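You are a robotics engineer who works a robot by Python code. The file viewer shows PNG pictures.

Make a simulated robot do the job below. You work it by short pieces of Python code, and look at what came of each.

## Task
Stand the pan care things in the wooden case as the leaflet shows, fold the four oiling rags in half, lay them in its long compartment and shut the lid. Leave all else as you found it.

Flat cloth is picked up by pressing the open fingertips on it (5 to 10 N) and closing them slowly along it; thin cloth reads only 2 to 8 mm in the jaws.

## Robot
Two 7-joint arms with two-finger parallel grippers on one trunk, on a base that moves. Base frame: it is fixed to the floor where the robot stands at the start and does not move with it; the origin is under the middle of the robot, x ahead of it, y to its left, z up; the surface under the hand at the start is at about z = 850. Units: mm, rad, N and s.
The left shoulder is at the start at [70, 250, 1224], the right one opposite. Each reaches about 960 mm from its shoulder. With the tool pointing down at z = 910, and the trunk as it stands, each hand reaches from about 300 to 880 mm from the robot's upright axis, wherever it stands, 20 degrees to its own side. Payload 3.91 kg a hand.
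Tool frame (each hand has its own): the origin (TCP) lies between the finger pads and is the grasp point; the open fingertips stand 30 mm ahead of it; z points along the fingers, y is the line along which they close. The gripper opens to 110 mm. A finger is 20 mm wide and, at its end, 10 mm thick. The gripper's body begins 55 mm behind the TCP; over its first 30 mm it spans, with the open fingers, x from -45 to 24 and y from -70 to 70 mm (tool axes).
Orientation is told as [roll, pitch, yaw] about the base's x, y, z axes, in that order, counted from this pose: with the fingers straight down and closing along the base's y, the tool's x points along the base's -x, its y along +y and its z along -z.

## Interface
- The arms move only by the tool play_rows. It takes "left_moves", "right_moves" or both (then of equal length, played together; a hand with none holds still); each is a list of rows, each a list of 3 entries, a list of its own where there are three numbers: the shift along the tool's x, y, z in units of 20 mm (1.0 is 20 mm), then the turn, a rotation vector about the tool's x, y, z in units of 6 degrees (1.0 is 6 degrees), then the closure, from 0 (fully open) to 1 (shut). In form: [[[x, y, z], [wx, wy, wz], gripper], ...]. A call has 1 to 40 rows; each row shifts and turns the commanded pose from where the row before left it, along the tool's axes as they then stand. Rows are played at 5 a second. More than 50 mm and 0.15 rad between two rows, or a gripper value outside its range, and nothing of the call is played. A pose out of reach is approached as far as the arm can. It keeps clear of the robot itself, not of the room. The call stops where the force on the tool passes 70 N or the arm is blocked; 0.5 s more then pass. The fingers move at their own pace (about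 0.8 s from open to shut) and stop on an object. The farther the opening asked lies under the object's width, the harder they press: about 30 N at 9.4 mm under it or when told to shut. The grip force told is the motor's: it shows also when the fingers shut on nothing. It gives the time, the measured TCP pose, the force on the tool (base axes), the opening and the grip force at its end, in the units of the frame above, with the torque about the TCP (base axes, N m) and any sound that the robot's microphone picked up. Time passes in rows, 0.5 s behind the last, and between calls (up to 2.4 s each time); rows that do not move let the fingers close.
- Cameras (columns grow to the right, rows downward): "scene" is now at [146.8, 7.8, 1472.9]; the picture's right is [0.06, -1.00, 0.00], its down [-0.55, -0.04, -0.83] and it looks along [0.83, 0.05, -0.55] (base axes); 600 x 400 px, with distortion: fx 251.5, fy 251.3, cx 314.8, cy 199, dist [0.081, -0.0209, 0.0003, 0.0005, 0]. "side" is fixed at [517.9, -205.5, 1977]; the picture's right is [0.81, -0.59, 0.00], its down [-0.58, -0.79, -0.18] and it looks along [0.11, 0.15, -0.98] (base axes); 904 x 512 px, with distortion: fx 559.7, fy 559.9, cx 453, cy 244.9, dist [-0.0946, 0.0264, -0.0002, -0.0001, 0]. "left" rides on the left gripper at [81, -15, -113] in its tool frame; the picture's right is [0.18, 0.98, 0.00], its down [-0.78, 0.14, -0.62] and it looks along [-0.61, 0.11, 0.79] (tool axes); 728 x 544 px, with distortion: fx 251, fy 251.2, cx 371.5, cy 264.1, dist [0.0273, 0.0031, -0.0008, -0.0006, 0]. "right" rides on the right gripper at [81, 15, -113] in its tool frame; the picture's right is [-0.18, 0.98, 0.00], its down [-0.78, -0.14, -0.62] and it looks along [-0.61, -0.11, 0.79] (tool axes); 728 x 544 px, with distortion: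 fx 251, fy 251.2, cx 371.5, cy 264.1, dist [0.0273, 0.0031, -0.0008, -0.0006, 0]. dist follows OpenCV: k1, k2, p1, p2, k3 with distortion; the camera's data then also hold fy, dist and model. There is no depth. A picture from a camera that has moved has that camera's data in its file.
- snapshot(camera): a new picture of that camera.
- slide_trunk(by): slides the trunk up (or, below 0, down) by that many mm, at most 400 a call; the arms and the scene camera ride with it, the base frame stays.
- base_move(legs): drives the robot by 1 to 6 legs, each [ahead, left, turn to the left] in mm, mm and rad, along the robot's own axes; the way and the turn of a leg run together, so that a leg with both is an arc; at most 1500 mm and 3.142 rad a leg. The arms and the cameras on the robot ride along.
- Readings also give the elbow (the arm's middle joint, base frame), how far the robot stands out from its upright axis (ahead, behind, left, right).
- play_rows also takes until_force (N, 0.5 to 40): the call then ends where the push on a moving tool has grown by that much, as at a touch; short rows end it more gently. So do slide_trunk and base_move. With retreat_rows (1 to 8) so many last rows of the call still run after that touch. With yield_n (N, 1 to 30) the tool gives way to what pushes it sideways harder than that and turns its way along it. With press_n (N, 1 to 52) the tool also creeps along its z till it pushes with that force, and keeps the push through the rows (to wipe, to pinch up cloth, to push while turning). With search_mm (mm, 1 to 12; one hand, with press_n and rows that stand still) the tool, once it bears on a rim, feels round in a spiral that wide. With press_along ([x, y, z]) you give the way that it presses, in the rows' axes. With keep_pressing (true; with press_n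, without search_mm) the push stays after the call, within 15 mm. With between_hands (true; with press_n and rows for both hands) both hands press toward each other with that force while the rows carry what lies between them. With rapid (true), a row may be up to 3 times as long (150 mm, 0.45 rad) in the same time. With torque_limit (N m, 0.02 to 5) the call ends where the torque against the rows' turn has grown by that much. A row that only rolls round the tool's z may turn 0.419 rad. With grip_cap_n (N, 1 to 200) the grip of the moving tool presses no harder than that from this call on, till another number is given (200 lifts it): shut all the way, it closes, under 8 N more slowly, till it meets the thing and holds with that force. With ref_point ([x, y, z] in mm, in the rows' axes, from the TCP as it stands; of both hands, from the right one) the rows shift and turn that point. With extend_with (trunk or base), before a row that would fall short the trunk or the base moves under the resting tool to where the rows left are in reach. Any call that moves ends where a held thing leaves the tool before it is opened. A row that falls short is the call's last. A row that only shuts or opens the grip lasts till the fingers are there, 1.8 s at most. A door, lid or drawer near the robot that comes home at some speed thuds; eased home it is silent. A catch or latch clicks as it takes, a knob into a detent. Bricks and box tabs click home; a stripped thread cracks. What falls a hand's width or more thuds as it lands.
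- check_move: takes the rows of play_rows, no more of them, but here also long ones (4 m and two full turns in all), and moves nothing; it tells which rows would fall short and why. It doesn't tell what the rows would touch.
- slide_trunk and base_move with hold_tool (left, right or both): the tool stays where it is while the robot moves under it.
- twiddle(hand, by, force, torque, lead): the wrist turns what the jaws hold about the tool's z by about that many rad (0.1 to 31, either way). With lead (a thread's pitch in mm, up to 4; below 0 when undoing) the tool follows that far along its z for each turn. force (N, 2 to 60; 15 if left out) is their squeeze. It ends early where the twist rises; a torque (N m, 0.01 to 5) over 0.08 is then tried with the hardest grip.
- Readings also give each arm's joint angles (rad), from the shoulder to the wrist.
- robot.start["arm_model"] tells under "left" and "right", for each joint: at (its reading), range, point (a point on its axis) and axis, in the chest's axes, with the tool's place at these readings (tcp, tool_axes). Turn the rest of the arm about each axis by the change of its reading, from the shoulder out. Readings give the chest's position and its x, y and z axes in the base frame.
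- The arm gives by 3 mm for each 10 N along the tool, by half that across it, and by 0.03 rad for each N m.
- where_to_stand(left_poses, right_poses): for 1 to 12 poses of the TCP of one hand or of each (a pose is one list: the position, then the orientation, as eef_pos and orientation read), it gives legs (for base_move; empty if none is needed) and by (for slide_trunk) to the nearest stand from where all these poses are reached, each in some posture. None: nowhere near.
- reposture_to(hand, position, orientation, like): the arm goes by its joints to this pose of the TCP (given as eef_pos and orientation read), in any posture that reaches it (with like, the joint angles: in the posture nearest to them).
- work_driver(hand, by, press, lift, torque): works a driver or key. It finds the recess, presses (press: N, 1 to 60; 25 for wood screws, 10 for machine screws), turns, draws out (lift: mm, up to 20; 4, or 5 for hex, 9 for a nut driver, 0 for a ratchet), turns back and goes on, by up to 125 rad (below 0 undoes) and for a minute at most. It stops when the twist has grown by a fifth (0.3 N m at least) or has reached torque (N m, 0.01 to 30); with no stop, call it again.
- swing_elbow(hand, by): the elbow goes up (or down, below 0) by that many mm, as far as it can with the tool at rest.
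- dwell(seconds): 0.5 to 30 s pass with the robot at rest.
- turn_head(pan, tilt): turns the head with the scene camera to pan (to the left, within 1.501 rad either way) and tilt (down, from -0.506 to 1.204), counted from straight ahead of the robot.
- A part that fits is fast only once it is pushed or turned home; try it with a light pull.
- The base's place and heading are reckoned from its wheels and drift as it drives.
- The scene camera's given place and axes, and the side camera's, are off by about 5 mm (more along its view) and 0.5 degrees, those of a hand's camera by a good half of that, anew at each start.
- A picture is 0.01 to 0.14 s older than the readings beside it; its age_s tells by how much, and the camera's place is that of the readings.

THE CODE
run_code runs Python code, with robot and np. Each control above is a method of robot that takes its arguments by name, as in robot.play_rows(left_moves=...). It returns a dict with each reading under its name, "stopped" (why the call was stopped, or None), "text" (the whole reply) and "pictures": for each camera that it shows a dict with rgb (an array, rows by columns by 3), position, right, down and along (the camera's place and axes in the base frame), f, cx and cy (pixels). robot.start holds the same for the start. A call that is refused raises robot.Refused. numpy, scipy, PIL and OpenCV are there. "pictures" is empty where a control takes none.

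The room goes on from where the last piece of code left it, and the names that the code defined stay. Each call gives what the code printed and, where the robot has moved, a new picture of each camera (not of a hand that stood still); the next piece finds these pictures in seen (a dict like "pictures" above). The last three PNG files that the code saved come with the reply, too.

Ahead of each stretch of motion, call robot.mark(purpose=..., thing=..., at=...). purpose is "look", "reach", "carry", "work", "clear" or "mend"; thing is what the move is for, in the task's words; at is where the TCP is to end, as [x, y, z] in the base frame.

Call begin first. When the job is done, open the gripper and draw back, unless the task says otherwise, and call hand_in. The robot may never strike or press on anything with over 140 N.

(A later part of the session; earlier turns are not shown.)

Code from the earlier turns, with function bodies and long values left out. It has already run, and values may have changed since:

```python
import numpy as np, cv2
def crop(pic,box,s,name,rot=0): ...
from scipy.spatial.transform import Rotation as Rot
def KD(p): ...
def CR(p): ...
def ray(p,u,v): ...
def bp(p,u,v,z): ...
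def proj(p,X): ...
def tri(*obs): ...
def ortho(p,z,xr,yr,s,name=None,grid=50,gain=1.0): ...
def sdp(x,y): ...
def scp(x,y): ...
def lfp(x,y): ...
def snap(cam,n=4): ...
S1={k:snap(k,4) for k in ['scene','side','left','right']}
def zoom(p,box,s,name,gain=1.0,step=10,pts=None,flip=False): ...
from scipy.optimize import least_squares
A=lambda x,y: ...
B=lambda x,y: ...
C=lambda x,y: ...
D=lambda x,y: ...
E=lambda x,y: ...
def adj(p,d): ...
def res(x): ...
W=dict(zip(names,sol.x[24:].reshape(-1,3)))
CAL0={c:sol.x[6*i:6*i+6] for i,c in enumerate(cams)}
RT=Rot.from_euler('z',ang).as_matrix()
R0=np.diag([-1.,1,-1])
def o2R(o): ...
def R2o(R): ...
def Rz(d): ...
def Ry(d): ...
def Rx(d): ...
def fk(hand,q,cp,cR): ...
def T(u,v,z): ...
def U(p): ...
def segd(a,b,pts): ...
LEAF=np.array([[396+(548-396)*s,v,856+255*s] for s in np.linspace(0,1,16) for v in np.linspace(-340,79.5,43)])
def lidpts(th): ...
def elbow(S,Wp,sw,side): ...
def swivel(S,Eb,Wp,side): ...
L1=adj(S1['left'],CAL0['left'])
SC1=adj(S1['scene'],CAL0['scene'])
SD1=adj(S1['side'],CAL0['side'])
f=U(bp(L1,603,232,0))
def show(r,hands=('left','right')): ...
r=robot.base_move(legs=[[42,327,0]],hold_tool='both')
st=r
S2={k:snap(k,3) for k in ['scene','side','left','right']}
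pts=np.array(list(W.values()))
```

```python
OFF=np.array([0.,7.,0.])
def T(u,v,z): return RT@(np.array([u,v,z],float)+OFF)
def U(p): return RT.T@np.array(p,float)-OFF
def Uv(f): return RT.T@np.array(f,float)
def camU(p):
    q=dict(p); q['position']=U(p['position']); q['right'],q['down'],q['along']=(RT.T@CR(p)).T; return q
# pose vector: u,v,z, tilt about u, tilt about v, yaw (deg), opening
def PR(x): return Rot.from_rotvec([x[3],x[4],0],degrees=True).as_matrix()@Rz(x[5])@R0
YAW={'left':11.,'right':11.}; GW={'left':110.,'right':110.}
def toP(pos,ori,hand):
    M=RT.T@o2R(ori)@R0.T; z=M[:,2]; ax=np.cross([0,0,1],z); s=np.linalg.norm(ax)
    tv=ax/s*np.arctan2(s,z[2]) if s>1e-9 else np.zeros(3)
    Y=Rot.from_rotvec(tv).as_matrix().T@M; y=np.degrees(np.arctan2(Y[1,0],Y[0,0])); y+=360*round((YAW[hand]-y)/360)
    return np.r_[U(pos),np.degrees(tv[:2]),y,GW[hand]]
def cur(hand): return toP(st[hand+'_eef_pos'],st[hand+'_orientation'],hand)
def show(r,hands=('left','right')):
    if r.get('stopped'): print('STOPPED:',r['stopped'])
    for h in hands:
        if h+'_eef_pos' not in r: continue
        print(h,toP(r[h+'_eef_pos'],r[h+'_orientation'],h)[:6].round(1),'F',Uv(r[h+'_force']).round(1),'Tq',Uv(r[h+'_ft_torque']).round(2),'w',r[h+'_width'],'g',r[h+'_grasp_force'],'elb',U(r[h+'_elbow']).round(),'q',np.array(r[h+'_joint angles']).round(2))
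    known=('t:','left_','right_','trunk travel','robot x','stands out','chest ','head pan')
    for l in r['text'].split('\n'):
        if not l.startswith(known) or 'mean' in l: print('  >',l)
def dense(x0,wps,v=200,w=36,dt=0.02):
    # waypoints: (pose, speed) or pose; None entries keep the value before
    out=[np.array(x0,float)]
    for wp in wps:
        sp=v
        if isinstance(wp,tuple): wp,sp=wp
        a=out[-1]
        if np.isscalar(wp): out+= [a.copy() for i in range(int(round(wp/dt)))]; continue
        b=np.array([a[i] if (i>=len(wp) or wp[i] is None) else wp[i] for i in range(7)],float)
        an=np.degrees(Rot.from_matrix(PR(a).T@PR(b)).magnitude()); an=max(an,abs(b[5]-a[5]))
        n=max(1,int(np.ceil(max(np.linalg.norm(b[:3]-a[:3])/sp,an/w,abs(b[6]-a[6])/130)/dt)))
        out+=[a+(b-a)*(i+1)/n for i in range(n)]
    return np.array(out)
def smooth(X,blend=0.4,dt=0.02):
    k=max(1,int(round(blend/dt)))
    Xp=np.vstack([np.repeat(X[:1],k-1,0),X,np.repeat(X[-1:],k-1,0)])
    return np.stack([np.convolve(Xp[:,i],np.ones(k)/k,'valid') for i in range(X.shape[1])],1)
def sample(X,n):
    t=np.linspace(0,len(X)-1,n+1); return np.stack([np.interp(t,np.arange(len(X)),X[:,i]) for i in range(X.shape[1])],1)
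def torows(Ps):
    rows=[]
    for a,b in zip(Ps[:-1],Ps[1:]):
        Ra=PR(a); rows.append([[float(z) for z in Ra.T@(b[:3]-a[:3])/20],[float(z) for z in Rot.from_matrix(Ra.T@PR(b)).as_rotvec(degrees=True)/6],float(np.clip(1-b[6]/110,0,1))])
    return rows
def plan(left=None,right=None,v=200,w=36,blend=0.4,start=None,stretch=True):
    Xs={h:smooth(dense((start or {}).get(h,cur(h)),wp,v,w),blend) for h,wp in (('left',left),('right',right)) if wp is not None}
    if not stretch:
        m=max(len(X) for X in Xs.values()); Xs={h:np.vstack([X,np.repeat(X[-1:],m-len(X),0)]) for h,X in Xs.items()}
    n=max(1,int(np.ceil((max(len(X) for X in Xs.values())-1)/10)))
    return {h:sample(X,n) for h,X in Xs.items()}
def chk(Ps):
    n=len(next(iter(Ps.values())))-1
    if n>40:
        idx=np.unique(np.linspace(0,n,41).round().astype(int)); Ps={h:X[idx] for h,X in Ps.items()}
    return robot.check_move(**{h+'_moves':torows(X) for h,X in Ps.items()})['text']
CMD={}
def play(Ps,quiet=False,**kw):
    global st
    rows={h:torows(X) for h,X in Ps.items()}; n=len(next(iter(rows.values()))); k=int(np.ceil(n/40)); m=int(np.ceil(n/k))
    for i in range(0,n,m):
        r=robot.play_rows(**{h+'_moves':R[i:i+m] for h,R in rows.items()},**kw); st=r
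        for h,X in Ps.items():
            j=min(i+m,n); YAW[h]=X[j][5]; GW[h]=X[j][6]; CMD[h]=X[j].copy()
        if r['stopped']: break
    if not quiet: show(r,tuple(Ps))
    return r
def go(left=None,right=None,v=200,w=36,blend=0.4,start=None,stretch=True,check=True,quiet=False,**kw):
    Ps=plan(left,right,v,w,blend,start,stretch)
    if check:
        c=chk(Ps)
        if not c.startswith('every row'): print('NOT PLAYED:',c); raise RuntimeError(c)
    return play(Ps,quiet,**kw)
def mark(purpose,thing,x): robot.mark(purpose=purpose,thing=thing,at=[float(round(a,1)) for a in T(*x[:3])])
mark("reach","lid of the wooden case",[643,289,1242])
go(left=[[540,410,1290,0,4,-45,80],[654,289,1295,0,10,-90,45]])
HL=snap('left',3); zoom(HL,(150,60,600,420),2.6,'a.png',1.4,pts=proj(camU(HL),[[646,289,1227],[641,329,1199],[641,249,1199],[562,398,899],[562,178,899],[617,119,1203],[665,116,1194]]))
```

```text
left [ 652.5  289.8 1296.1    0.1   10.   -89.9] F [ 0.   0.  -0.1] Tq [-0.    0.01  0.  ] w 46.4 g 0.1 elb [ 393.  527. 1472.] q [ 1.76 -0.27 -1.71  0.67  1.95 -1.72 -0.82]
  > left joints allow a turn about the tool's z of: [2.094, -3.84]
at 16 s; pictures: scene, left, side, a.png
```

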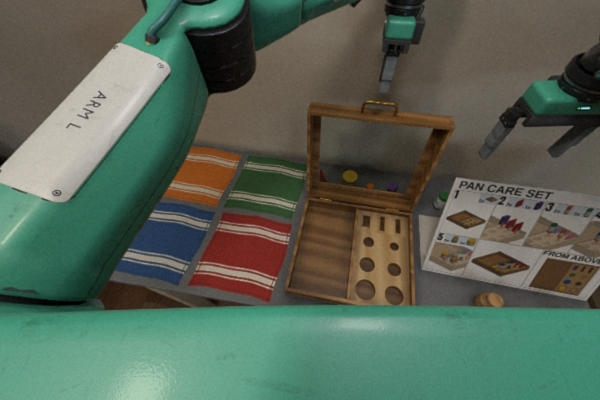

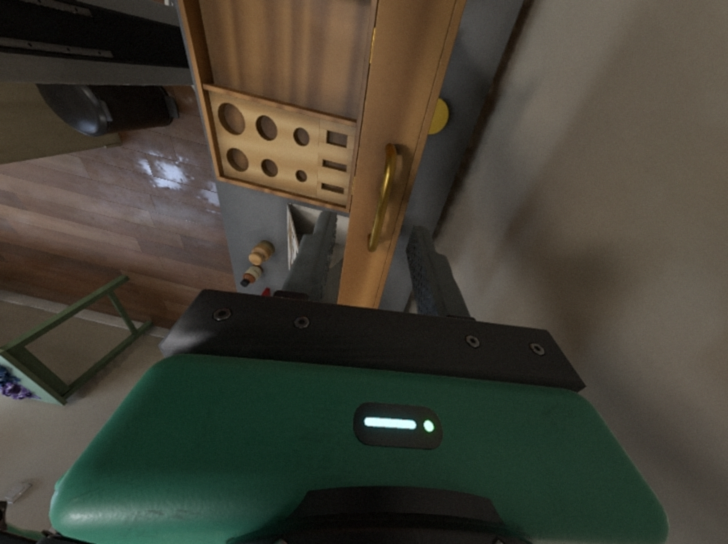

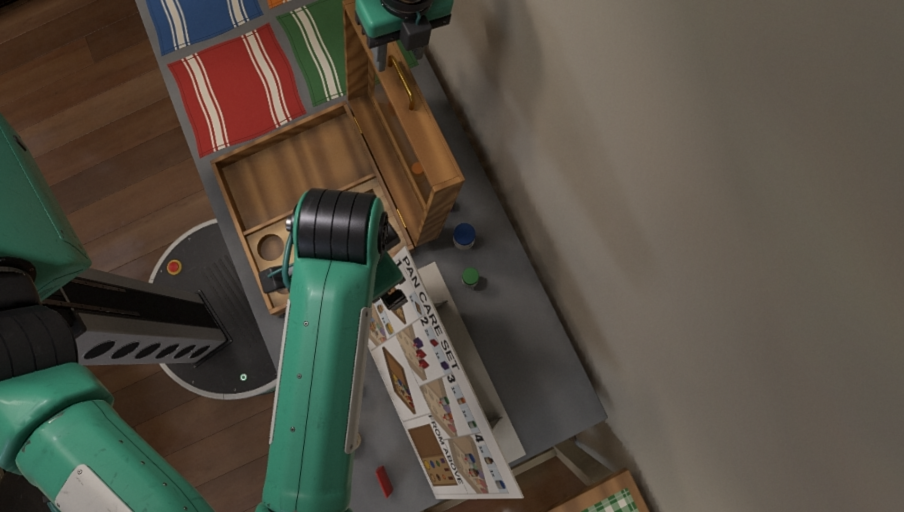

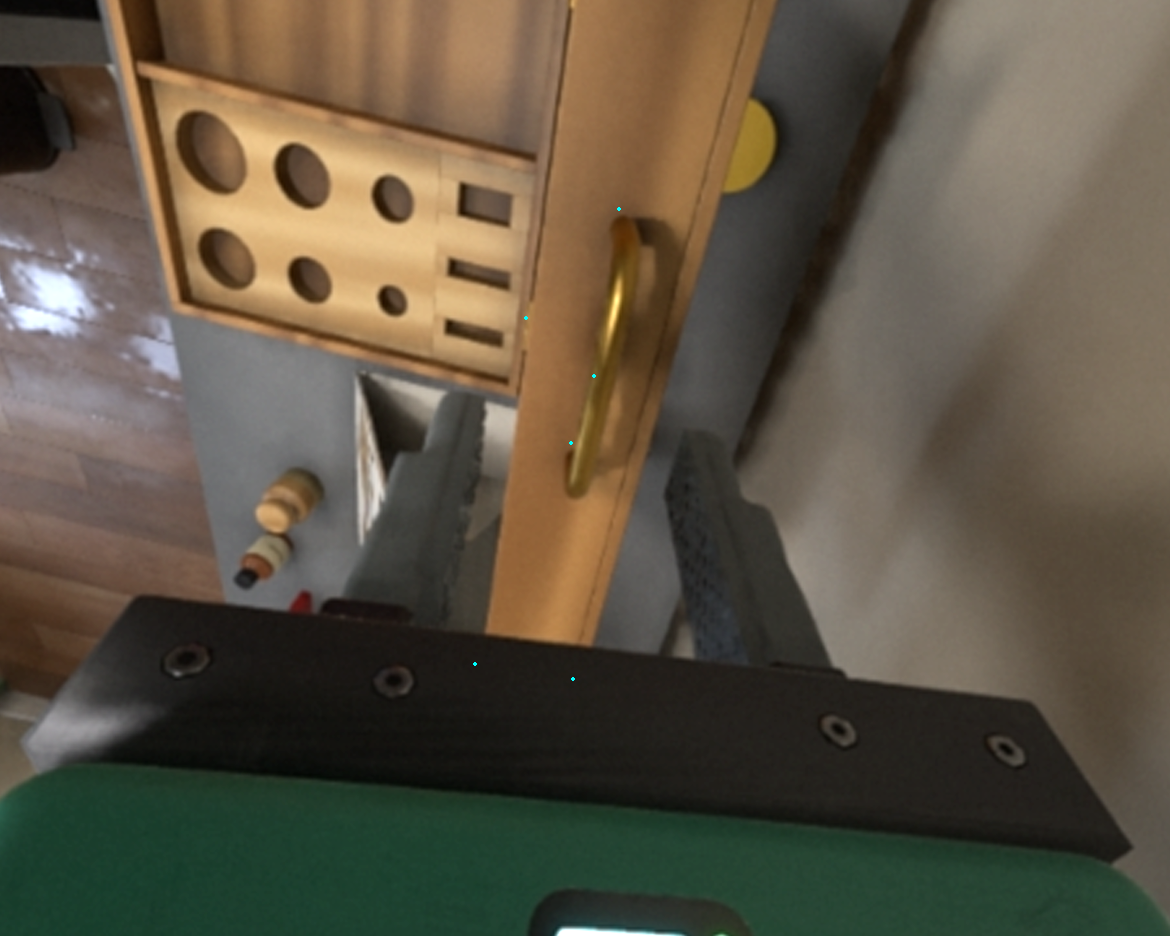

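```python
hl=camU(HL); s2=camU(adj(S2['scene'],CAL0['scene']))
Z=lambda x,y:(150+x/2.6,60+y/2.6); Z2=lambda x,y:(270+x/4.5,80+y/4.5)
print('bar',tri((hl,*Z(603,372)),(s2,*Z2(497,102))))
print('baseL',tri((hl,*Z(622,224)),(s2,*Z2(416,146))),'baseR',tri((hl,*Z(574,458)),(s2,*Z2(565,161))))
def toolpts(hand,pts,r=None):
    r=r or st; return np.array(pts,float)@(RT.T@o2R(r[hand+'_orientation'])).T+U(r[hand+'_eef_pos'])
w=st['left_width']/2
tp=toolpts('left',[[x,s*(w+t),30] for x in (-10,10) for s in (-1,1) for t in (0,10)])
zoom(HL,(290,190,470,320),6,'a.png',2,pts=proj(hl,tp))
```

```text
bar (array([ 648.113,  291.236, 1226.094]), [0.6, 0.6])
baseL (array([ 642.533,  327.257, 1198.059]), [2.1, 2.1]) baseR (array([ 642.67 ,  246.779, 1199.927]), [2.8, 2.8])
at 16 s; pictures: a.png
```

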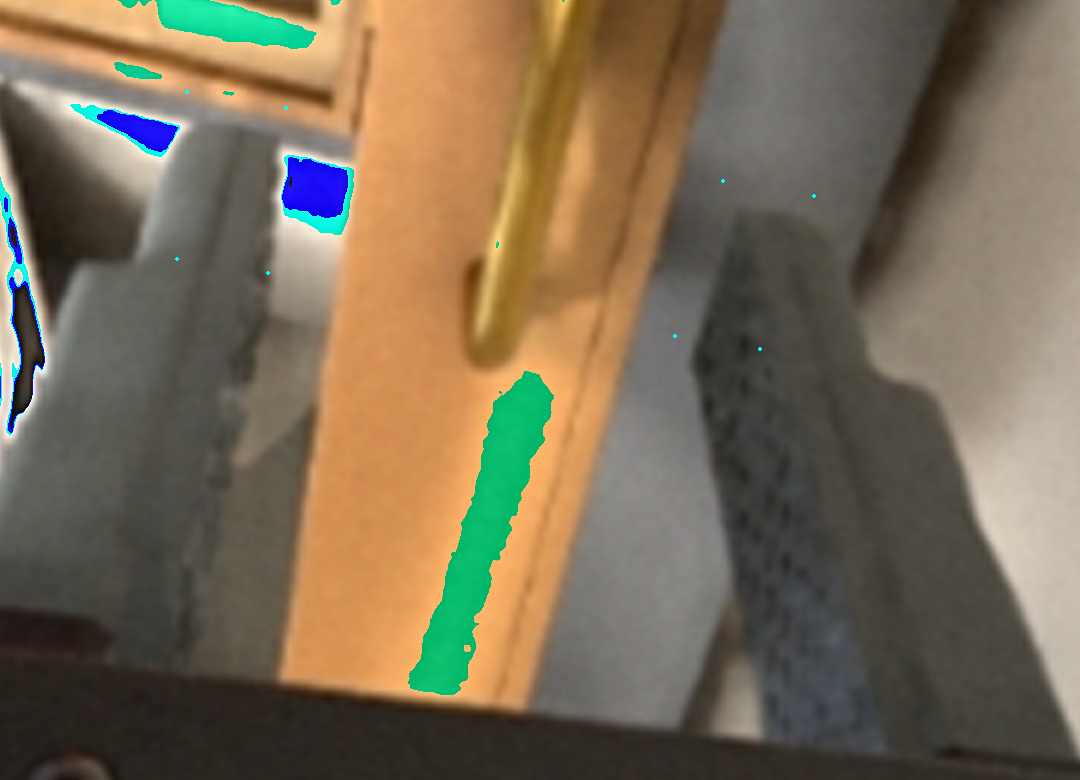

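```python
_z=zoom
def zoom(p,box,s,name,gain=1.0,pts=None): return _z(p,box,s,name,float(gain)+1e-6,pts=pts)
go(left=[([649.7,289,1240,0,10,-90,36],90)],blend=0.3)
go(left=[[None]*6+[0],0.2],blend=0.1)
HING=np.array([563.,898.]); c=cur('left'); zt=PR(c)[:,2]; BAR0=c[:3]+14*zt; print(BAR0)
def lidpose(phi,tilt,bar0=None,v=289):
    b=(BAR0 if bar0 is None else bar0)[[0,2]]-HING; a=np.radians(phi)
    bb=HING+[b[0]*np.cos(a)-b[1]*np.sin(a),b[0]*np.sin(a)+b[1]*np.cos(a)]
    t=np.radians(tilt); return [bb[0]+14*np.sin(t),v,bb[1]+14*np.cos(t),0,tilt,-90,0]
tl=lambda phi:10-28*phi/65
mark("work","lid of the wooden case",lidpose(65,tl(65)))
print(chk(plan(left=[lidpose(p,tl(p)) for p in np.linspace(0,65,14)[1:]],v=110)))
go(left=[lidpose(p,tl(p)) for p in np.linspace(0,25,11)[1:]],v=100,blend=0.5)
```

```text
left [ 649.4  289.5 1239.7   -0.2   10.2  -90.4] F [0.  0.4 0. ] Tq [-0.05  0.    0.  ] w 36.3 g 0.1 elb [ 398.  535. 1446.] q [ 1.68 -0.25 -1.75  0.73  1.92 -1.64 -0.81]
  > left joints allow a turn about the tool's z of: [2.094, -3.84]
left [ 649.1  288.7 1239.4   -0.1    9.9  -90.2] F [ 0.8 -0.9 -0.1] Tq [ 0.   -0.01  0.09] w 7.8 g 29.8 elb [ 398.  537. 1447.] q [ 1.69 -0.25 -1.75  0.74  1.92 -1.63 -0.8 ]
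  > left_mean force: [0.26, -0.38, -0.07]
  > right_mean force: [-0.1, 0.26, -0.1]
  > left joints allow a turn about the tool's z of: [2.094, -3.84]
[ 646.658  288.681 1225.609]
every row is in reach
left [ 499.8  288.5 1245.4   -0.1   -0.6  -89.7] F [ 1.1 -3.2 -2.5] Tq [-0.06 -0.1  -0.01] w 7.8 g 29.7 elb [ 386.  641. 1500.] q [ 1.82  0.02 -1.76  1.59  1.81 -1.38 -0.23]
  > left joints allow a turn about the tool's z of: [2.793, -3.665]
at 22 s; pictures: scene, left, side
```

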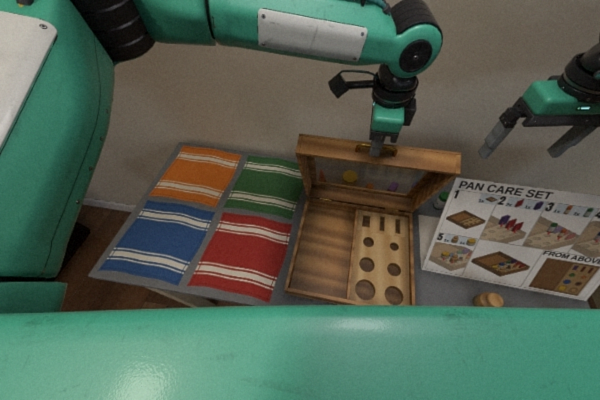

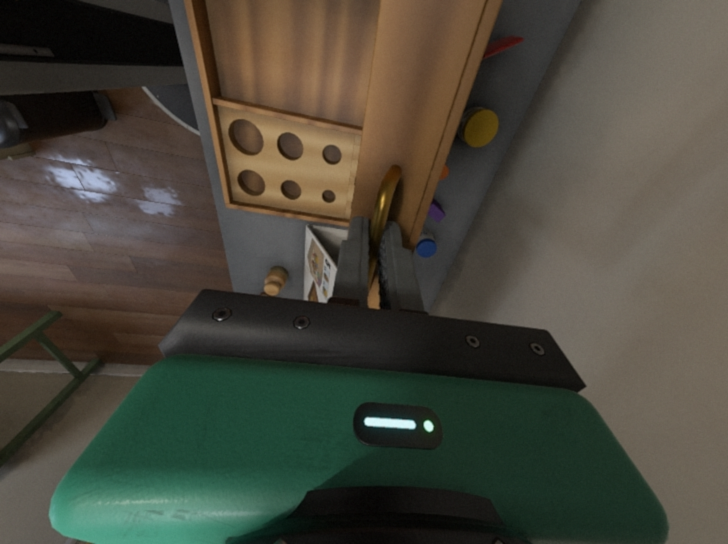

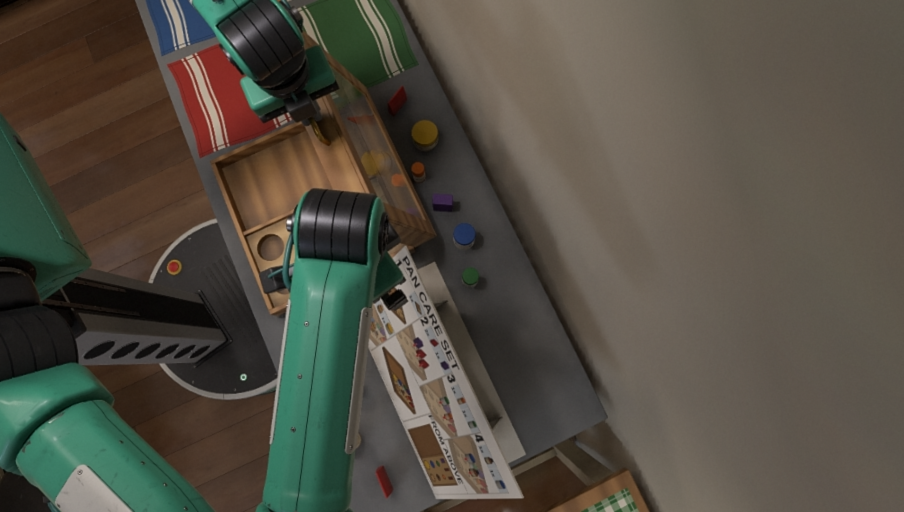

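```python
SDa=snap('side',4); HLb=snap('left',3)
def sideU(p):
    q=adj(p,CAL0['side']); q=dict(q); q['position']=RT.T@q['position']; q['right'],q['down'],q['along']=(RT.T@CR(q)).T; return q
su=sideU(SDa)
ortho(su,904,(570,780),(-30,500),2.6,'a.png',gain=1.8)
zoom(HLb,(400,10,560,280),4,'b.png',2.2)
ortho(su,904,(220,420),(-340,130),2.6,'c.png',gain=1.4)
```

```text
at 22 s; pictures: a.png, b.png, c.png
```

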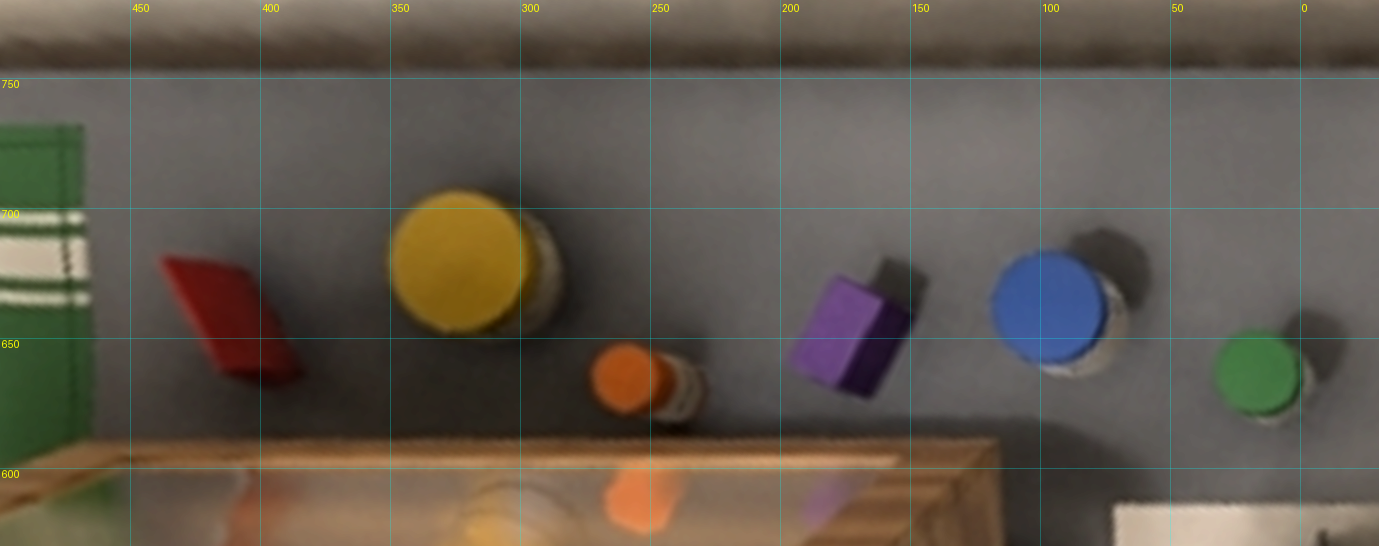

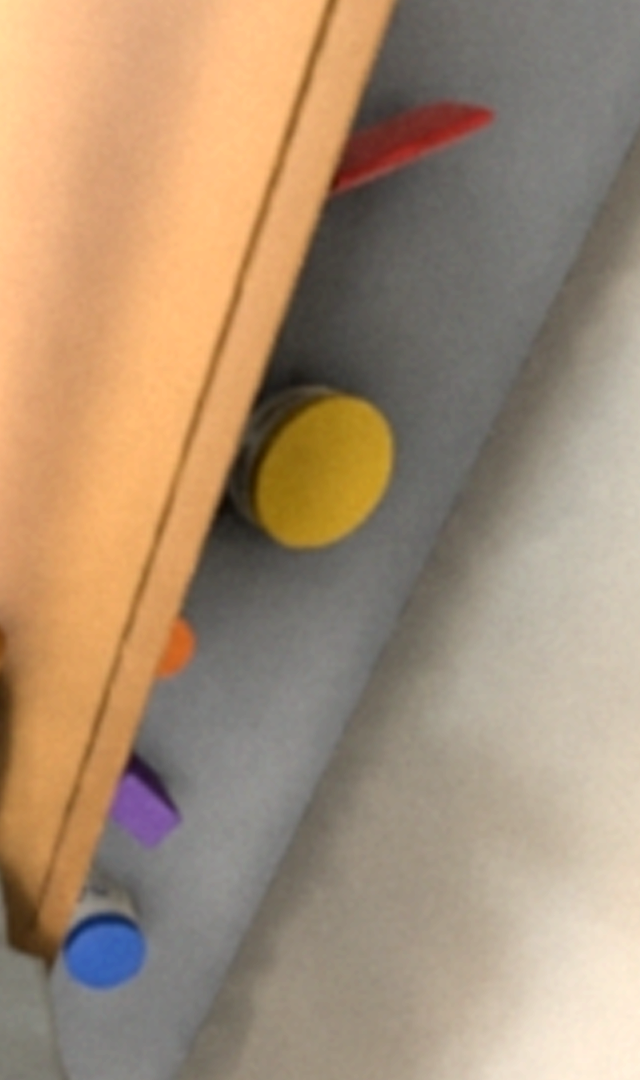

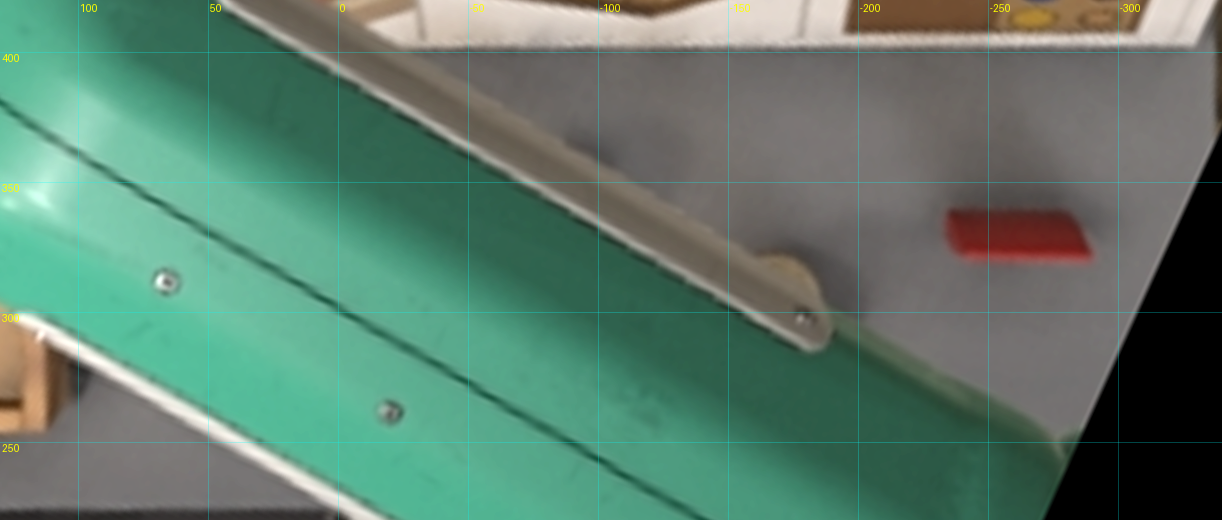

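```python
def chest(r=None):
    r=r or st; return U(r['chest position']), RT.T@np.array(r['chest axes']).T
def armpts(hand,q=None):
    c,R=chest(); return fk(hand,st[hand+'_joint angles'] if q is None else q,c,R)
def sw(hand,q=None):
    p=armpts(hand,q)[0]; return swivel(p[1],p[3],p[5],1 if hand=='right' else -1)
print(sw('left'),sw('right'))
def ik(hand,x,swv,q0=None):
    c,R=chest(); q0=np.array(st[hand+'_joint angles'] if q0 is None else q0); Rt=PR(x); side=1 if hand=='right' else -1
    def f(q):
        p,t,Rr,_=fk(hand,q,c,R)
        return np.r_[t-x[:3],200*Rot.from_matrix(Rr@Rt.T).as_rotvec(),swivel(p[1],p[3],p[5],side)-swv]
    s=least_squares(f,q0); return s.x,np.abs(s.fun).max()
def clear(hand,q,th=35):
    p=armpts(hand,q)[0]; return dict(leaf=round(segd(p[5],p[3],LEAF)),lid=round(segd(p[5],p[3],lidpts(th))),elb=p[3].round())
for n,x in dict(blue=[662,97,913,0,0,-60,0],purple=[653.5,178.5,912,0,0,-28.5,0],orange=[633,255.5,922,0,0,-30,0],yellow=[681,327,908,0,0,-30,0],red=[658.5,425.5,915,0,0,29,0],green=[637,16,915,0,8,-90,0],stage=[270,55,910,0,0,-30,0],slot=[513,155,925,0,0,0,0],front=[299,242,915,0,0,-45,0],red2=[328,-262,915,0,0,-90,0]).items():
    for s in (30,50,70):
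        q,e=ik('right',np.array(x,float),s); print(n,s,q.round(2),round(e,1),clear('right',q))
```

```text
72.54259427397892 88.8246583472094
blue 30 [ 1.64  0.46 -2.72  1.3  -0.97  0.56 -1.44] 0.0 {'leaf': 95, 'lid': 177, 'elb': array([ 487.,  -15., 1410.])}
blue 50 [ 1.51  0.63 -2.36  1.3  -1.36  0.76 -1.3 ] 0.0 {'leaf': 87, 'lid': 177, 'elb': array([ 466.,  -73., 1367.])}
blue 70 [ 1.29  0.74 -1.94  1.3  -1.64  0.98 -1.28] 0.0 {'leaf': 71, 'lid': 177, 'elb': array([ 436., -112., 1310.])}
purple 30 [ 1.63  0.32 -2.71  1.3  -0.97  0.56 -1.85] 0.0 {'leaf': 115, 'lid': 171, 'elb': array([ 497.,   42., 1409.])}
purple 50 [ 1.51  0.48 -2.37  1.3  -1.36  0.76 -1.71] 0.0 {'leaf': 98, 'lid': 171, 'elb': array([ 485.,  -18., 1367.])}
purple 70 [ 1.32  0.6  -1.99  1.3  -1.64  0.98 -1.69] 0.0 {'leaf': 75, 'lid': 171, 'elb': array([ 461.,  -61., 1309.])}
orange 30 [ 1.66  0.18 -2.7   1.32 -0.98  0.56 -1.67] 0.0 {'leaf': 165, 'lid': 167, 'elb': array([ 499.,   96., 1419.])}
orange 50 [ 1.54  0.35 -2.39  1.32 -1.36  0.77 -1.53] 0.0 {'leaf': 140, 'lid': 167, 'elb': array([ 495.,   34., 1375.])}
orange 70 [ 1.36  0.47 -2.03  1.32 -1.64  0.99 -1.51] 0.0 {'leaf': 109, 'lid': 167, 'elb': array([ 478.,  -12., 1316.])}
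yellow 30 [ 1.53  0.02 -2.68  0.96 -0.76  0.71 -1.84] 0.0 {'leaf': 208, 'lid': 183, 'elb': array([ 490.,  160., 1369.])}
yellow 50 [ 1.44  0.15 -2.36  0.96 -1.16  0.85 -1.71] 0.0 {'leaf': 178, 'lid': 183, 'elb': array([ 493.,  115., 1336.])}
yellow 70 [ 1.31  0.24 -2.02  0.96 -1.5   1.01 -1.66] 0.0 {'leaf': 144, 'lid': 183, 'elb': array([ 484.,   81., 1293.])}
red 30 [ 1.49 -0.16 -2.68  0.83 -0.7   0.79 -2.8 ] 0.0 {'leaf': 269, 'lid': 176, 'elb': array([ 469.,  229., 1356.])}
red 50 [ 1.42 -0.05 -2.37  0.83 -1.1   0.9  -2.68] 0.0 {'leaf': 236, 'lid': 176, 'elb': array([ 477.,  192., 1328.])}
red 70 [ 1.31  0.03 -2.05  0.83 -1.44  1.04 -2.62] 0.0 {'leaf': 200, 'lid': 176, 'elb': array([ 475.,  162., 1290.])}
green 30 [ 4.78  2.54 -5.87  1.28 -0.85  0.7  -1.17] 0.0 {'leaf': 93, 'lid': 203, 'elb': array([ 470.,  -68., 1408.])}
green 50 [ 1.5   0.76 -2.35  1.27 -1.23  0.89 -1.01] 0.0 {'leaf': 83, 'lid': 203, 'elb': array([ 441., -122., 1366.])}
green 70 [ 1.25  0.87 -1.88  1.27 -1.54  1.1  -0.97] 0.0 {'leaf': 66, 'lid': 203, 'elb': array([ 407., -155., 1309.])}
stage 30 [ 1.52  0.81 -2.86  2.31 -2.79  0.8  -0.36] 0.0 {'leaf': 233, 'lid': 76, 'elb': array([ 426., -145., 1370.])}
stage 50 [ 1.29  1.09 -2.5   2.31 -2.65  0.94 -0.75] 0.0 {'leaf': 233, 'lid': 76, 'elb': array([ 346., -224., 1332.])}
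stage 70 [ 10.03   1.89 -11.12   2.31  -2.59   1.11  -1.08] 0.0 {'leaf': 233, 'lid': 76, 'elb': array([ 248., -268., 1281.])}
slot 30 [ 1.76  0.41 -2.79  1.8  -1.67  0.43 -1.6 ] 0.0 {'leaf': 79, 'lid': 101, 'elb': array([ 488.,    4., 1453.])}
slot 50 [ 1.61  0.64 -2.48  1.8  -1.8   0.71 -1.69] 0.0 {'leaf': 73, 'lid': 101, 'elb': array([ 466.,  -78., 1399.])}
slot 70 [ 1.34  0.81 -2.08  1.8  -1.93  0.98 -1.8 ] 0.0 {'leaf': 68, 'lid': 101, 'elb': array([ 426., -136., 1328.])}
front 30 [ 4.8   3.18 -5.95  2.18 -2.54  0.61  0.52] 0.0 {'leaf': 251, 'lid': 27, 'elb': array([ 487.,  180., 1418.])}
front 50 [ 1.53  0.23 -2.61  2.18 -2.39  0.81  0.14] 0.0 {'leaf': 210, 'lid': 25, 'elb': array([ 498.,   76., 1370.])}
front 70 [ 1.34  0.47 -2.36  2.18 -2.35  1.04 -0.14] 0.0 {'leaf': 183, 'lid': 22, 'elb': array([ 474.,  -16., 1305.])}
red2 30 [-0.02  1.72 -1.12  1.8  -1.72  0.42 -1.14] 0.0 {'leaf': 186, 'lid': 377, 'elb': array([ 184., -306., 1444.])}
red2 50 [ 1.51  1.79 -2.41  1.8  -1.84  0.7  -1.25] 0.0 {'leaf': 186, 'lid': 377, 'elb': array([  99., -317., 1391.])}
red2 70 [ 1.98  2.01 -2.63  1.8  -1.96  0.97 -1.38] 0.0 {'leaf': 186, 'lid': 377, 'elb': array([  30., -302., 1321.])}
at 22 s; pictures: none, as the robot has not moved
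```

```python
def ps(u,v,z,yaw,lean=0,w=None):
    a=np.radians(yaw); return [u,v,z,-lean*np.sin(a),lean*np.cos(a),yaw,w]
mark("work","lid of the wooden case",lidpose(65,tl(65)))
Ps=plan(left=[(lidpose(p,tl(p)),110) for p in np.linspace(25,65,17)[1:]],right=[ps(630,85,1250,-20,5,80),ps(670,95,1130,-30,8,68)],v=150,blend=0.5)
print(chk(Ps)); r=play(Ps); print(sw('right'),clear('right',None))
```

```text
every row is in reach
left [ 295.3  289.8 1127.5   -0.4  -17.8  -89.8] F [-3.2 -5.7  2.4] Tq [-0.26  0.02  0.28] w 7.8 g 29.6 elb [ 394.  576. 1487.] q [ 1.8  -0.15 -1.99  2.22  1.2  -1.26  0.7 ]
right [ 668.2   95.9 1131.2    4.2    6.7  -30. ] F [0.4 0.3 0.1] Tq [-0.04  0.03  0.  ] w 68.8 g 0.1 elb [ 418. -151. 1423.] q [ 1.66  0.88 -1.93  1.48 -1.35  1.32 -1.88]
  > left joints allow a turn about the tool's z of: [2.443, -2.793]
  > right joints allow a turn about the tool's z of: [5.061, -1.047]
75.39822834153597 {'leaf': 246, 'lid': 363, 'elb': array([ 419., -155., 1421.])}
at 26 s; pictures: scene, right, left, side
```

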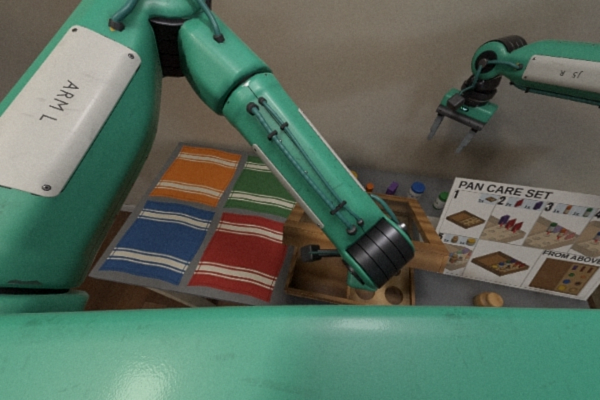

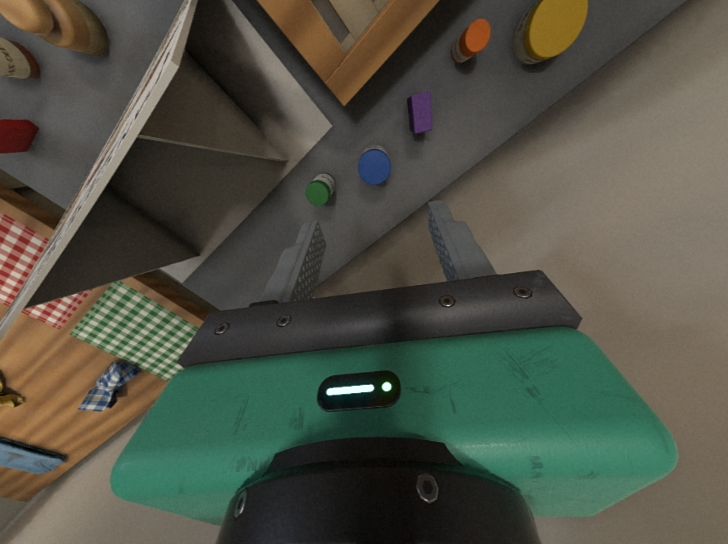

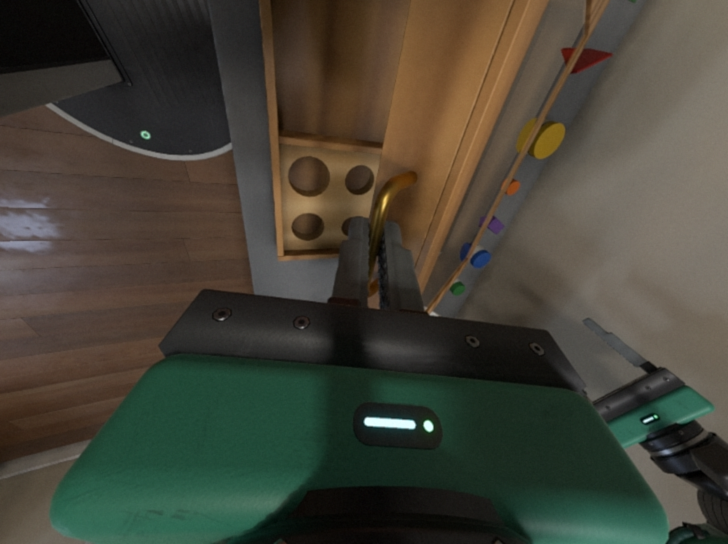

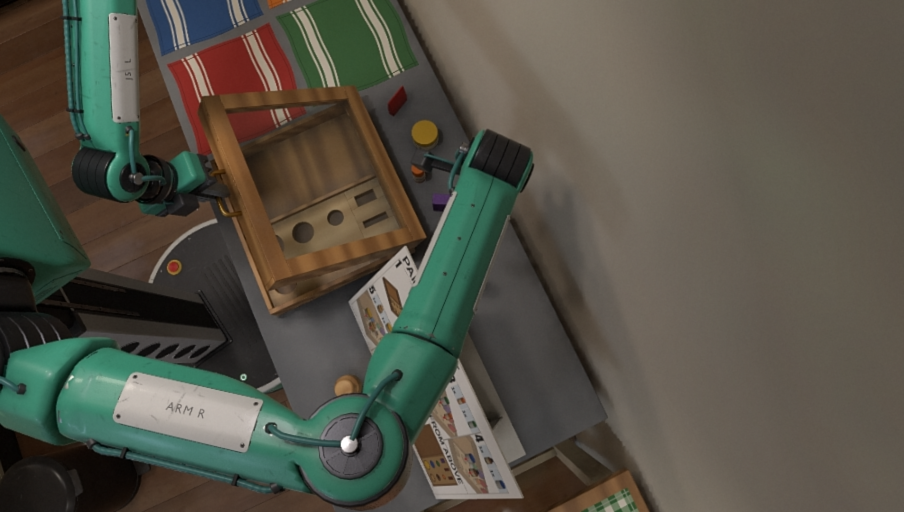

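```python
H1=snap('right',4); st1=st
h1=camU(H1); w=st['right_width']/2
tp=toolpts('right',[[x,s*(w+t),30] for x in (-10,10) for s in (-1,1) for t in (0,10)])
zoom(H1,(280,180,470,300),6,'a.png',1.8,pts=proj(h1,tp))
ortho(h1,904,(570,780),(-30,400),2.8,'b.png',gain=1.5)
for s in (70,80):
    for x in (ps(662,97,913,-30,8),ps(662,97,913,-30,12),ps(653.5,178.5,913,-28.5,8)):
        q,e=ik('right',np.array(x[:6],float),s); print(s,x,clear('right',q),armpts('right',q)[0][5])
```

```text
70 [662, 97, 913, np.float64(3.9999999999999996), np.float64(6.92820323027551), -30, None] {'leaf': 80, 'lid': 191, 'elb': array([ 438., -103., 1305.])} [ 684.925   83.708 1101.149]
70 [662, 97, 913, np.float64(5.999999999999999), np.float64(10.392304845413264), -30, None] {'leaf': 82, 'lid': 196, 'elb': array([ 440.,  -97., 1301.])} [ 696.234   77.182 1098.843]
70 [653.5, 178.5, 913, np.float64(3.8172700820768672), np.float64(7.030536901295723), -28.5, None] {'leaf': 82, 'lid': 183, 'elb': array([ 460.,  -55., 1305.])} [ 676.769  165.808 1101.148]
80 [662, 97, 913, np.float64(3.9999999999999996), np.float64(6.92820323027551), -30, None] {'leaf': 68, 'lid': 191, 'elb': array([ 423., -112., 1275.])} [ 684.925   83.708 1101.149]
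80 [662, 97, 913, np.float64(5.999999999999999), np.float64(10.392304845413264), -30, None] {'leaf': 70, 'lid': 196, 'elb': array([ 425., -106., 1273.])} [ 696.234   77.181 1098.843]
80 [653.5, 178.5, 913, np.float64(3.8172700820768672), np.float64(7.030536901295723), -28.5, None] {'leaf': 70, 'lid': 183, 'elb': array([ 446.,  -66., 1275.])} [ 676.769  165.807 1101.148]
at 26 s; pictures: a.png, b.png
```

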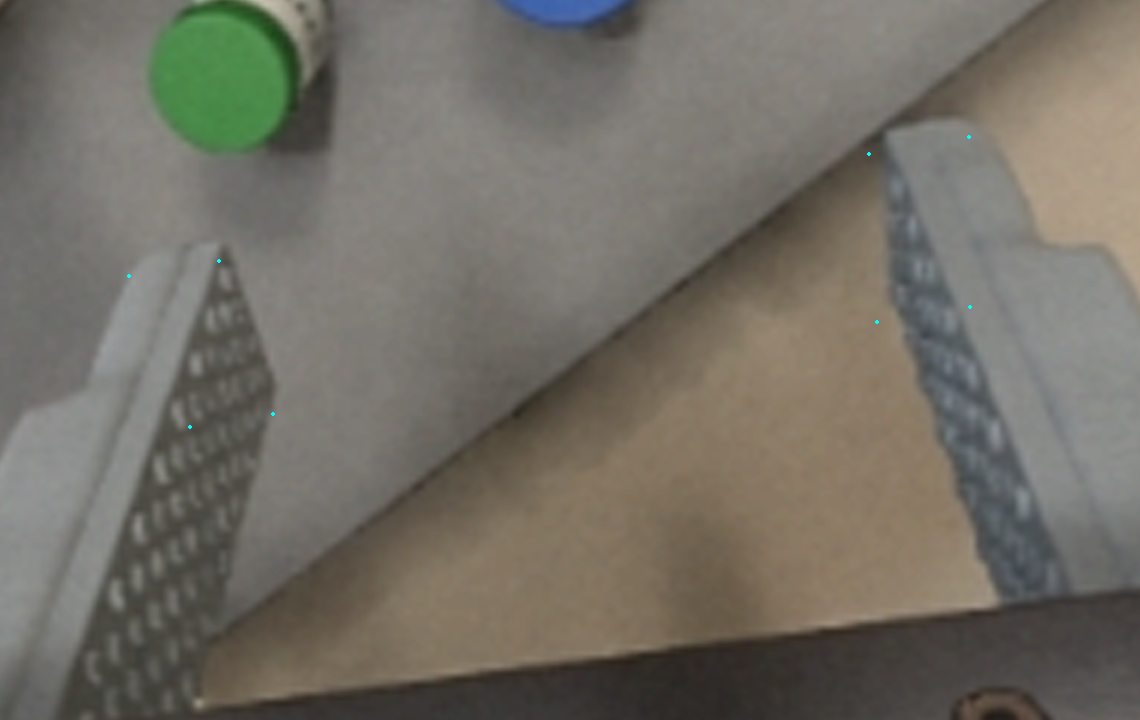

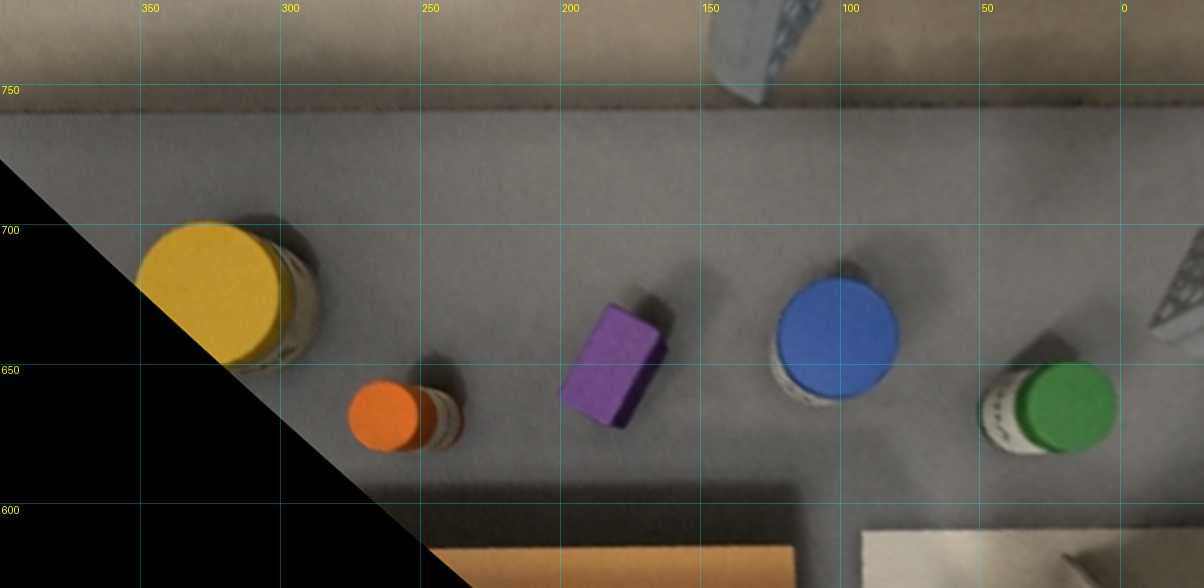

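```python
CAMFIX={'right':np.array([-1.05,2.5,1.0,0,0,0]),'left':np.array([-0.8,-2.6,0.5,0,0,0])}
def hc(p,hand):
    q=camU(p); R=CR(q); f=CAMFIX[hand]; q['position']=q['position']+R@f[:3]; q['right'],q['down'],q['along']=(R@Rot.from_rotvec(f[3:]).as_matrix()).T; return q
from scipy.ndimage import map_coordinates, gaussian_filter
def samp(p,X,sg=0):
    uv=proj(p,X); im=p['rgb'].astype(float)
    return np.stack([map_coordinates(im[...,c],[uv[:,1],uv[:,0]],order=1,mode='constant',cval=np.nan) for c in range(3)],1)
def circ(p,z,c,r,span=4,angs=None,it=3,sign=0,ret=False):
    # fit a circle on the plane z to the strongest colour edge near radius r
    c=np.array(c[:2],float); angs=np.radians(np.arange(0,360,6) if angs is None else angs)
    for k in range(it):
        rs=np.arange(r-span,r+span+.01,0.1); E=[]
        for a in angs:
            d=np.array([np.cos(a),np.sin(a)]); X=np.c_[c+rs[:,None]*d,np.full(len(rs),z)]
            S=samp(p,X)
            if np.isnan(S).any(): continue
            G=gaussian_filter(S,(5,0),order=(1,0),mode='nearest'); g=np.linalg.norm(G,axis=1) if sign==0 else sign*G.sum(1)
            E.append(c+rs[np.argmax(g)]*d)
        E=np.array(E); s=least_squares(lambda x:np.linalg.norm(E-x[:2],axis=1)-x[2],[*c,r],loss='cauchy',f_scale=0.3)
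        c,r=s.x[:2],s.x[2]; span=max(2.0,span*0.6)
    o=np.r_[c,2*r,np.median(np.abs(s.fun))].round(2)
    return (o,E) if ret else o
h1=hc(H1,'right')
for n,z,c,r_ in (('blue',903,(660,100),21.5),('green',905,(636,18),16),('orange',914,(633,257),12.5),('yellow',895,(678,330),26.5)):
    print(n,circ(h1,z,c,r_),circ(su,z,c,r_,span=6))
mark("reach","blue-lidded jar",[661,99,912])
r=robot.swing_elbow(hand='right',by=90); st=r; show(r,('right',)); print(sw('right'))
```

```text
blue [660.39  98.61  43.49   0.15] [662.36  98.16  41.92   0.3 ]
green [636.22  17.12  35.85   0.48] [636.41  15.58  34.03   0.37]
orange [632.5  257.41  24.05   0.09] [634.22 256.18  24.78   0.23]
yellow [678.03 328.76  52.71   0.09] [680.76 327.66  53.27   0.24]
right [ 668.4   95.4 1131.4    4.2    6.9  -29.9] F [ 0.1 -0.1  0. ] Tq [0.01 0.02 0.  ] w 68.8 g 0.1 elb [ 431. -102. 1515.] q [ 1.98  0.71 -2.49  1.48 -0.99  1.05 -2.01]
50.73422206753155
at 27 s; pictures: scene, side
```

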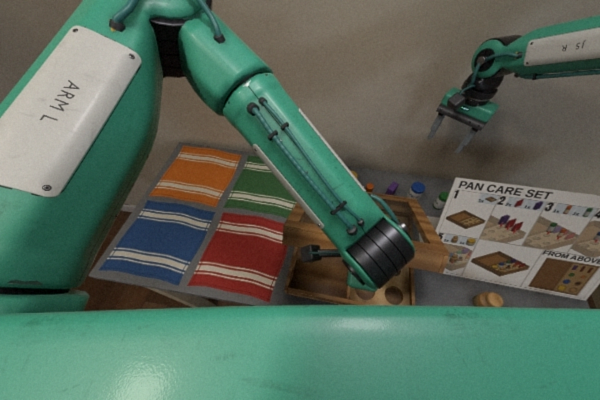

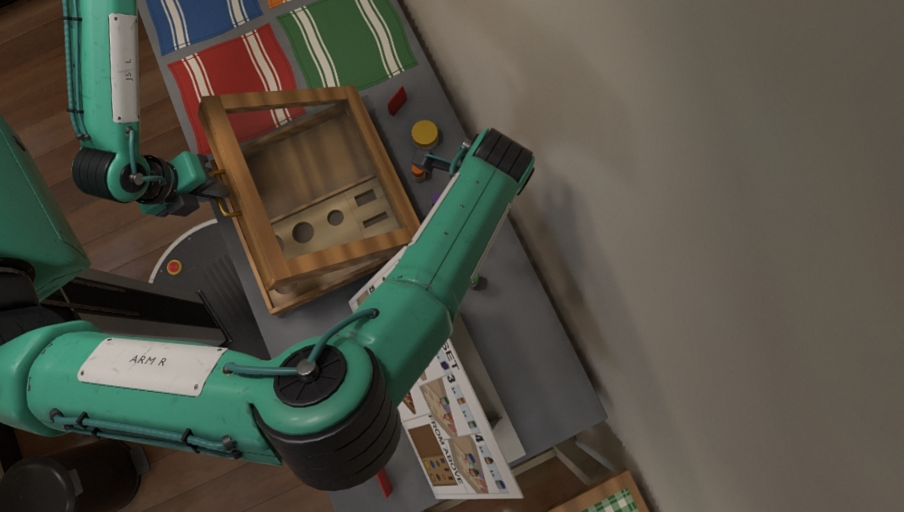

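```python
def gp(u,v,z,yaw,lean=0,w=None):
    # pose whose pad point (20 mm along the fingers) is at u,v,z
    x=ps(u,v,z,yaw,lean,w); p=np.array([u,v,z])-20*PR(x)[:,2]; return [p[0],p[1],p[2]]+x[3:]
def pad(hand,r=None): return toolpts(hand,[[0,0,20]],r)[0]
go(right=[gp(660.5,98.5,940,-30,8,62)],v=170); print(sw('right'),clear('right',None))
H2=snap('right',3); h2=hc(H2,'right')
for n,z,c,r_ in (('blue',903,(660,99),21.5),('green',905,(636,17),16.5),('orange',914,(633,257),12.5),('yellow',895,(678,329),26.5)):
    try: print(n,circ(h2,z,c,r_))
    except Exception as e: print(n,'not seen')
ortho(h2,904,(590,740),(-10,300),4,'b.png',gain=1.5)
```

```text
right [663.2  96.9 960.2   4.    7.2 -29.9] F [0.3 0.1 0.1] Tq [0.   0.04 0.01] w 62.9 g 0.1 elb [ 449.  -99. 1371.] q [ 1.49  0.72 -2.17  1.29 -1.27  0.98 -1.98]
  > right joints allow a turn about the tool's z of: [5.061, -1.047]
60.14857892843318 {'leaf': 121, 'lid': 230, 'elb': array([ 450., -104., 1369.])}
blue [659.47  98.44  44.28   0.25]
green [636.5   17.34  40.8    0.61]
orange not seen
yellow not seen
at 29 s; pictures: scene, right, side, b.png
```

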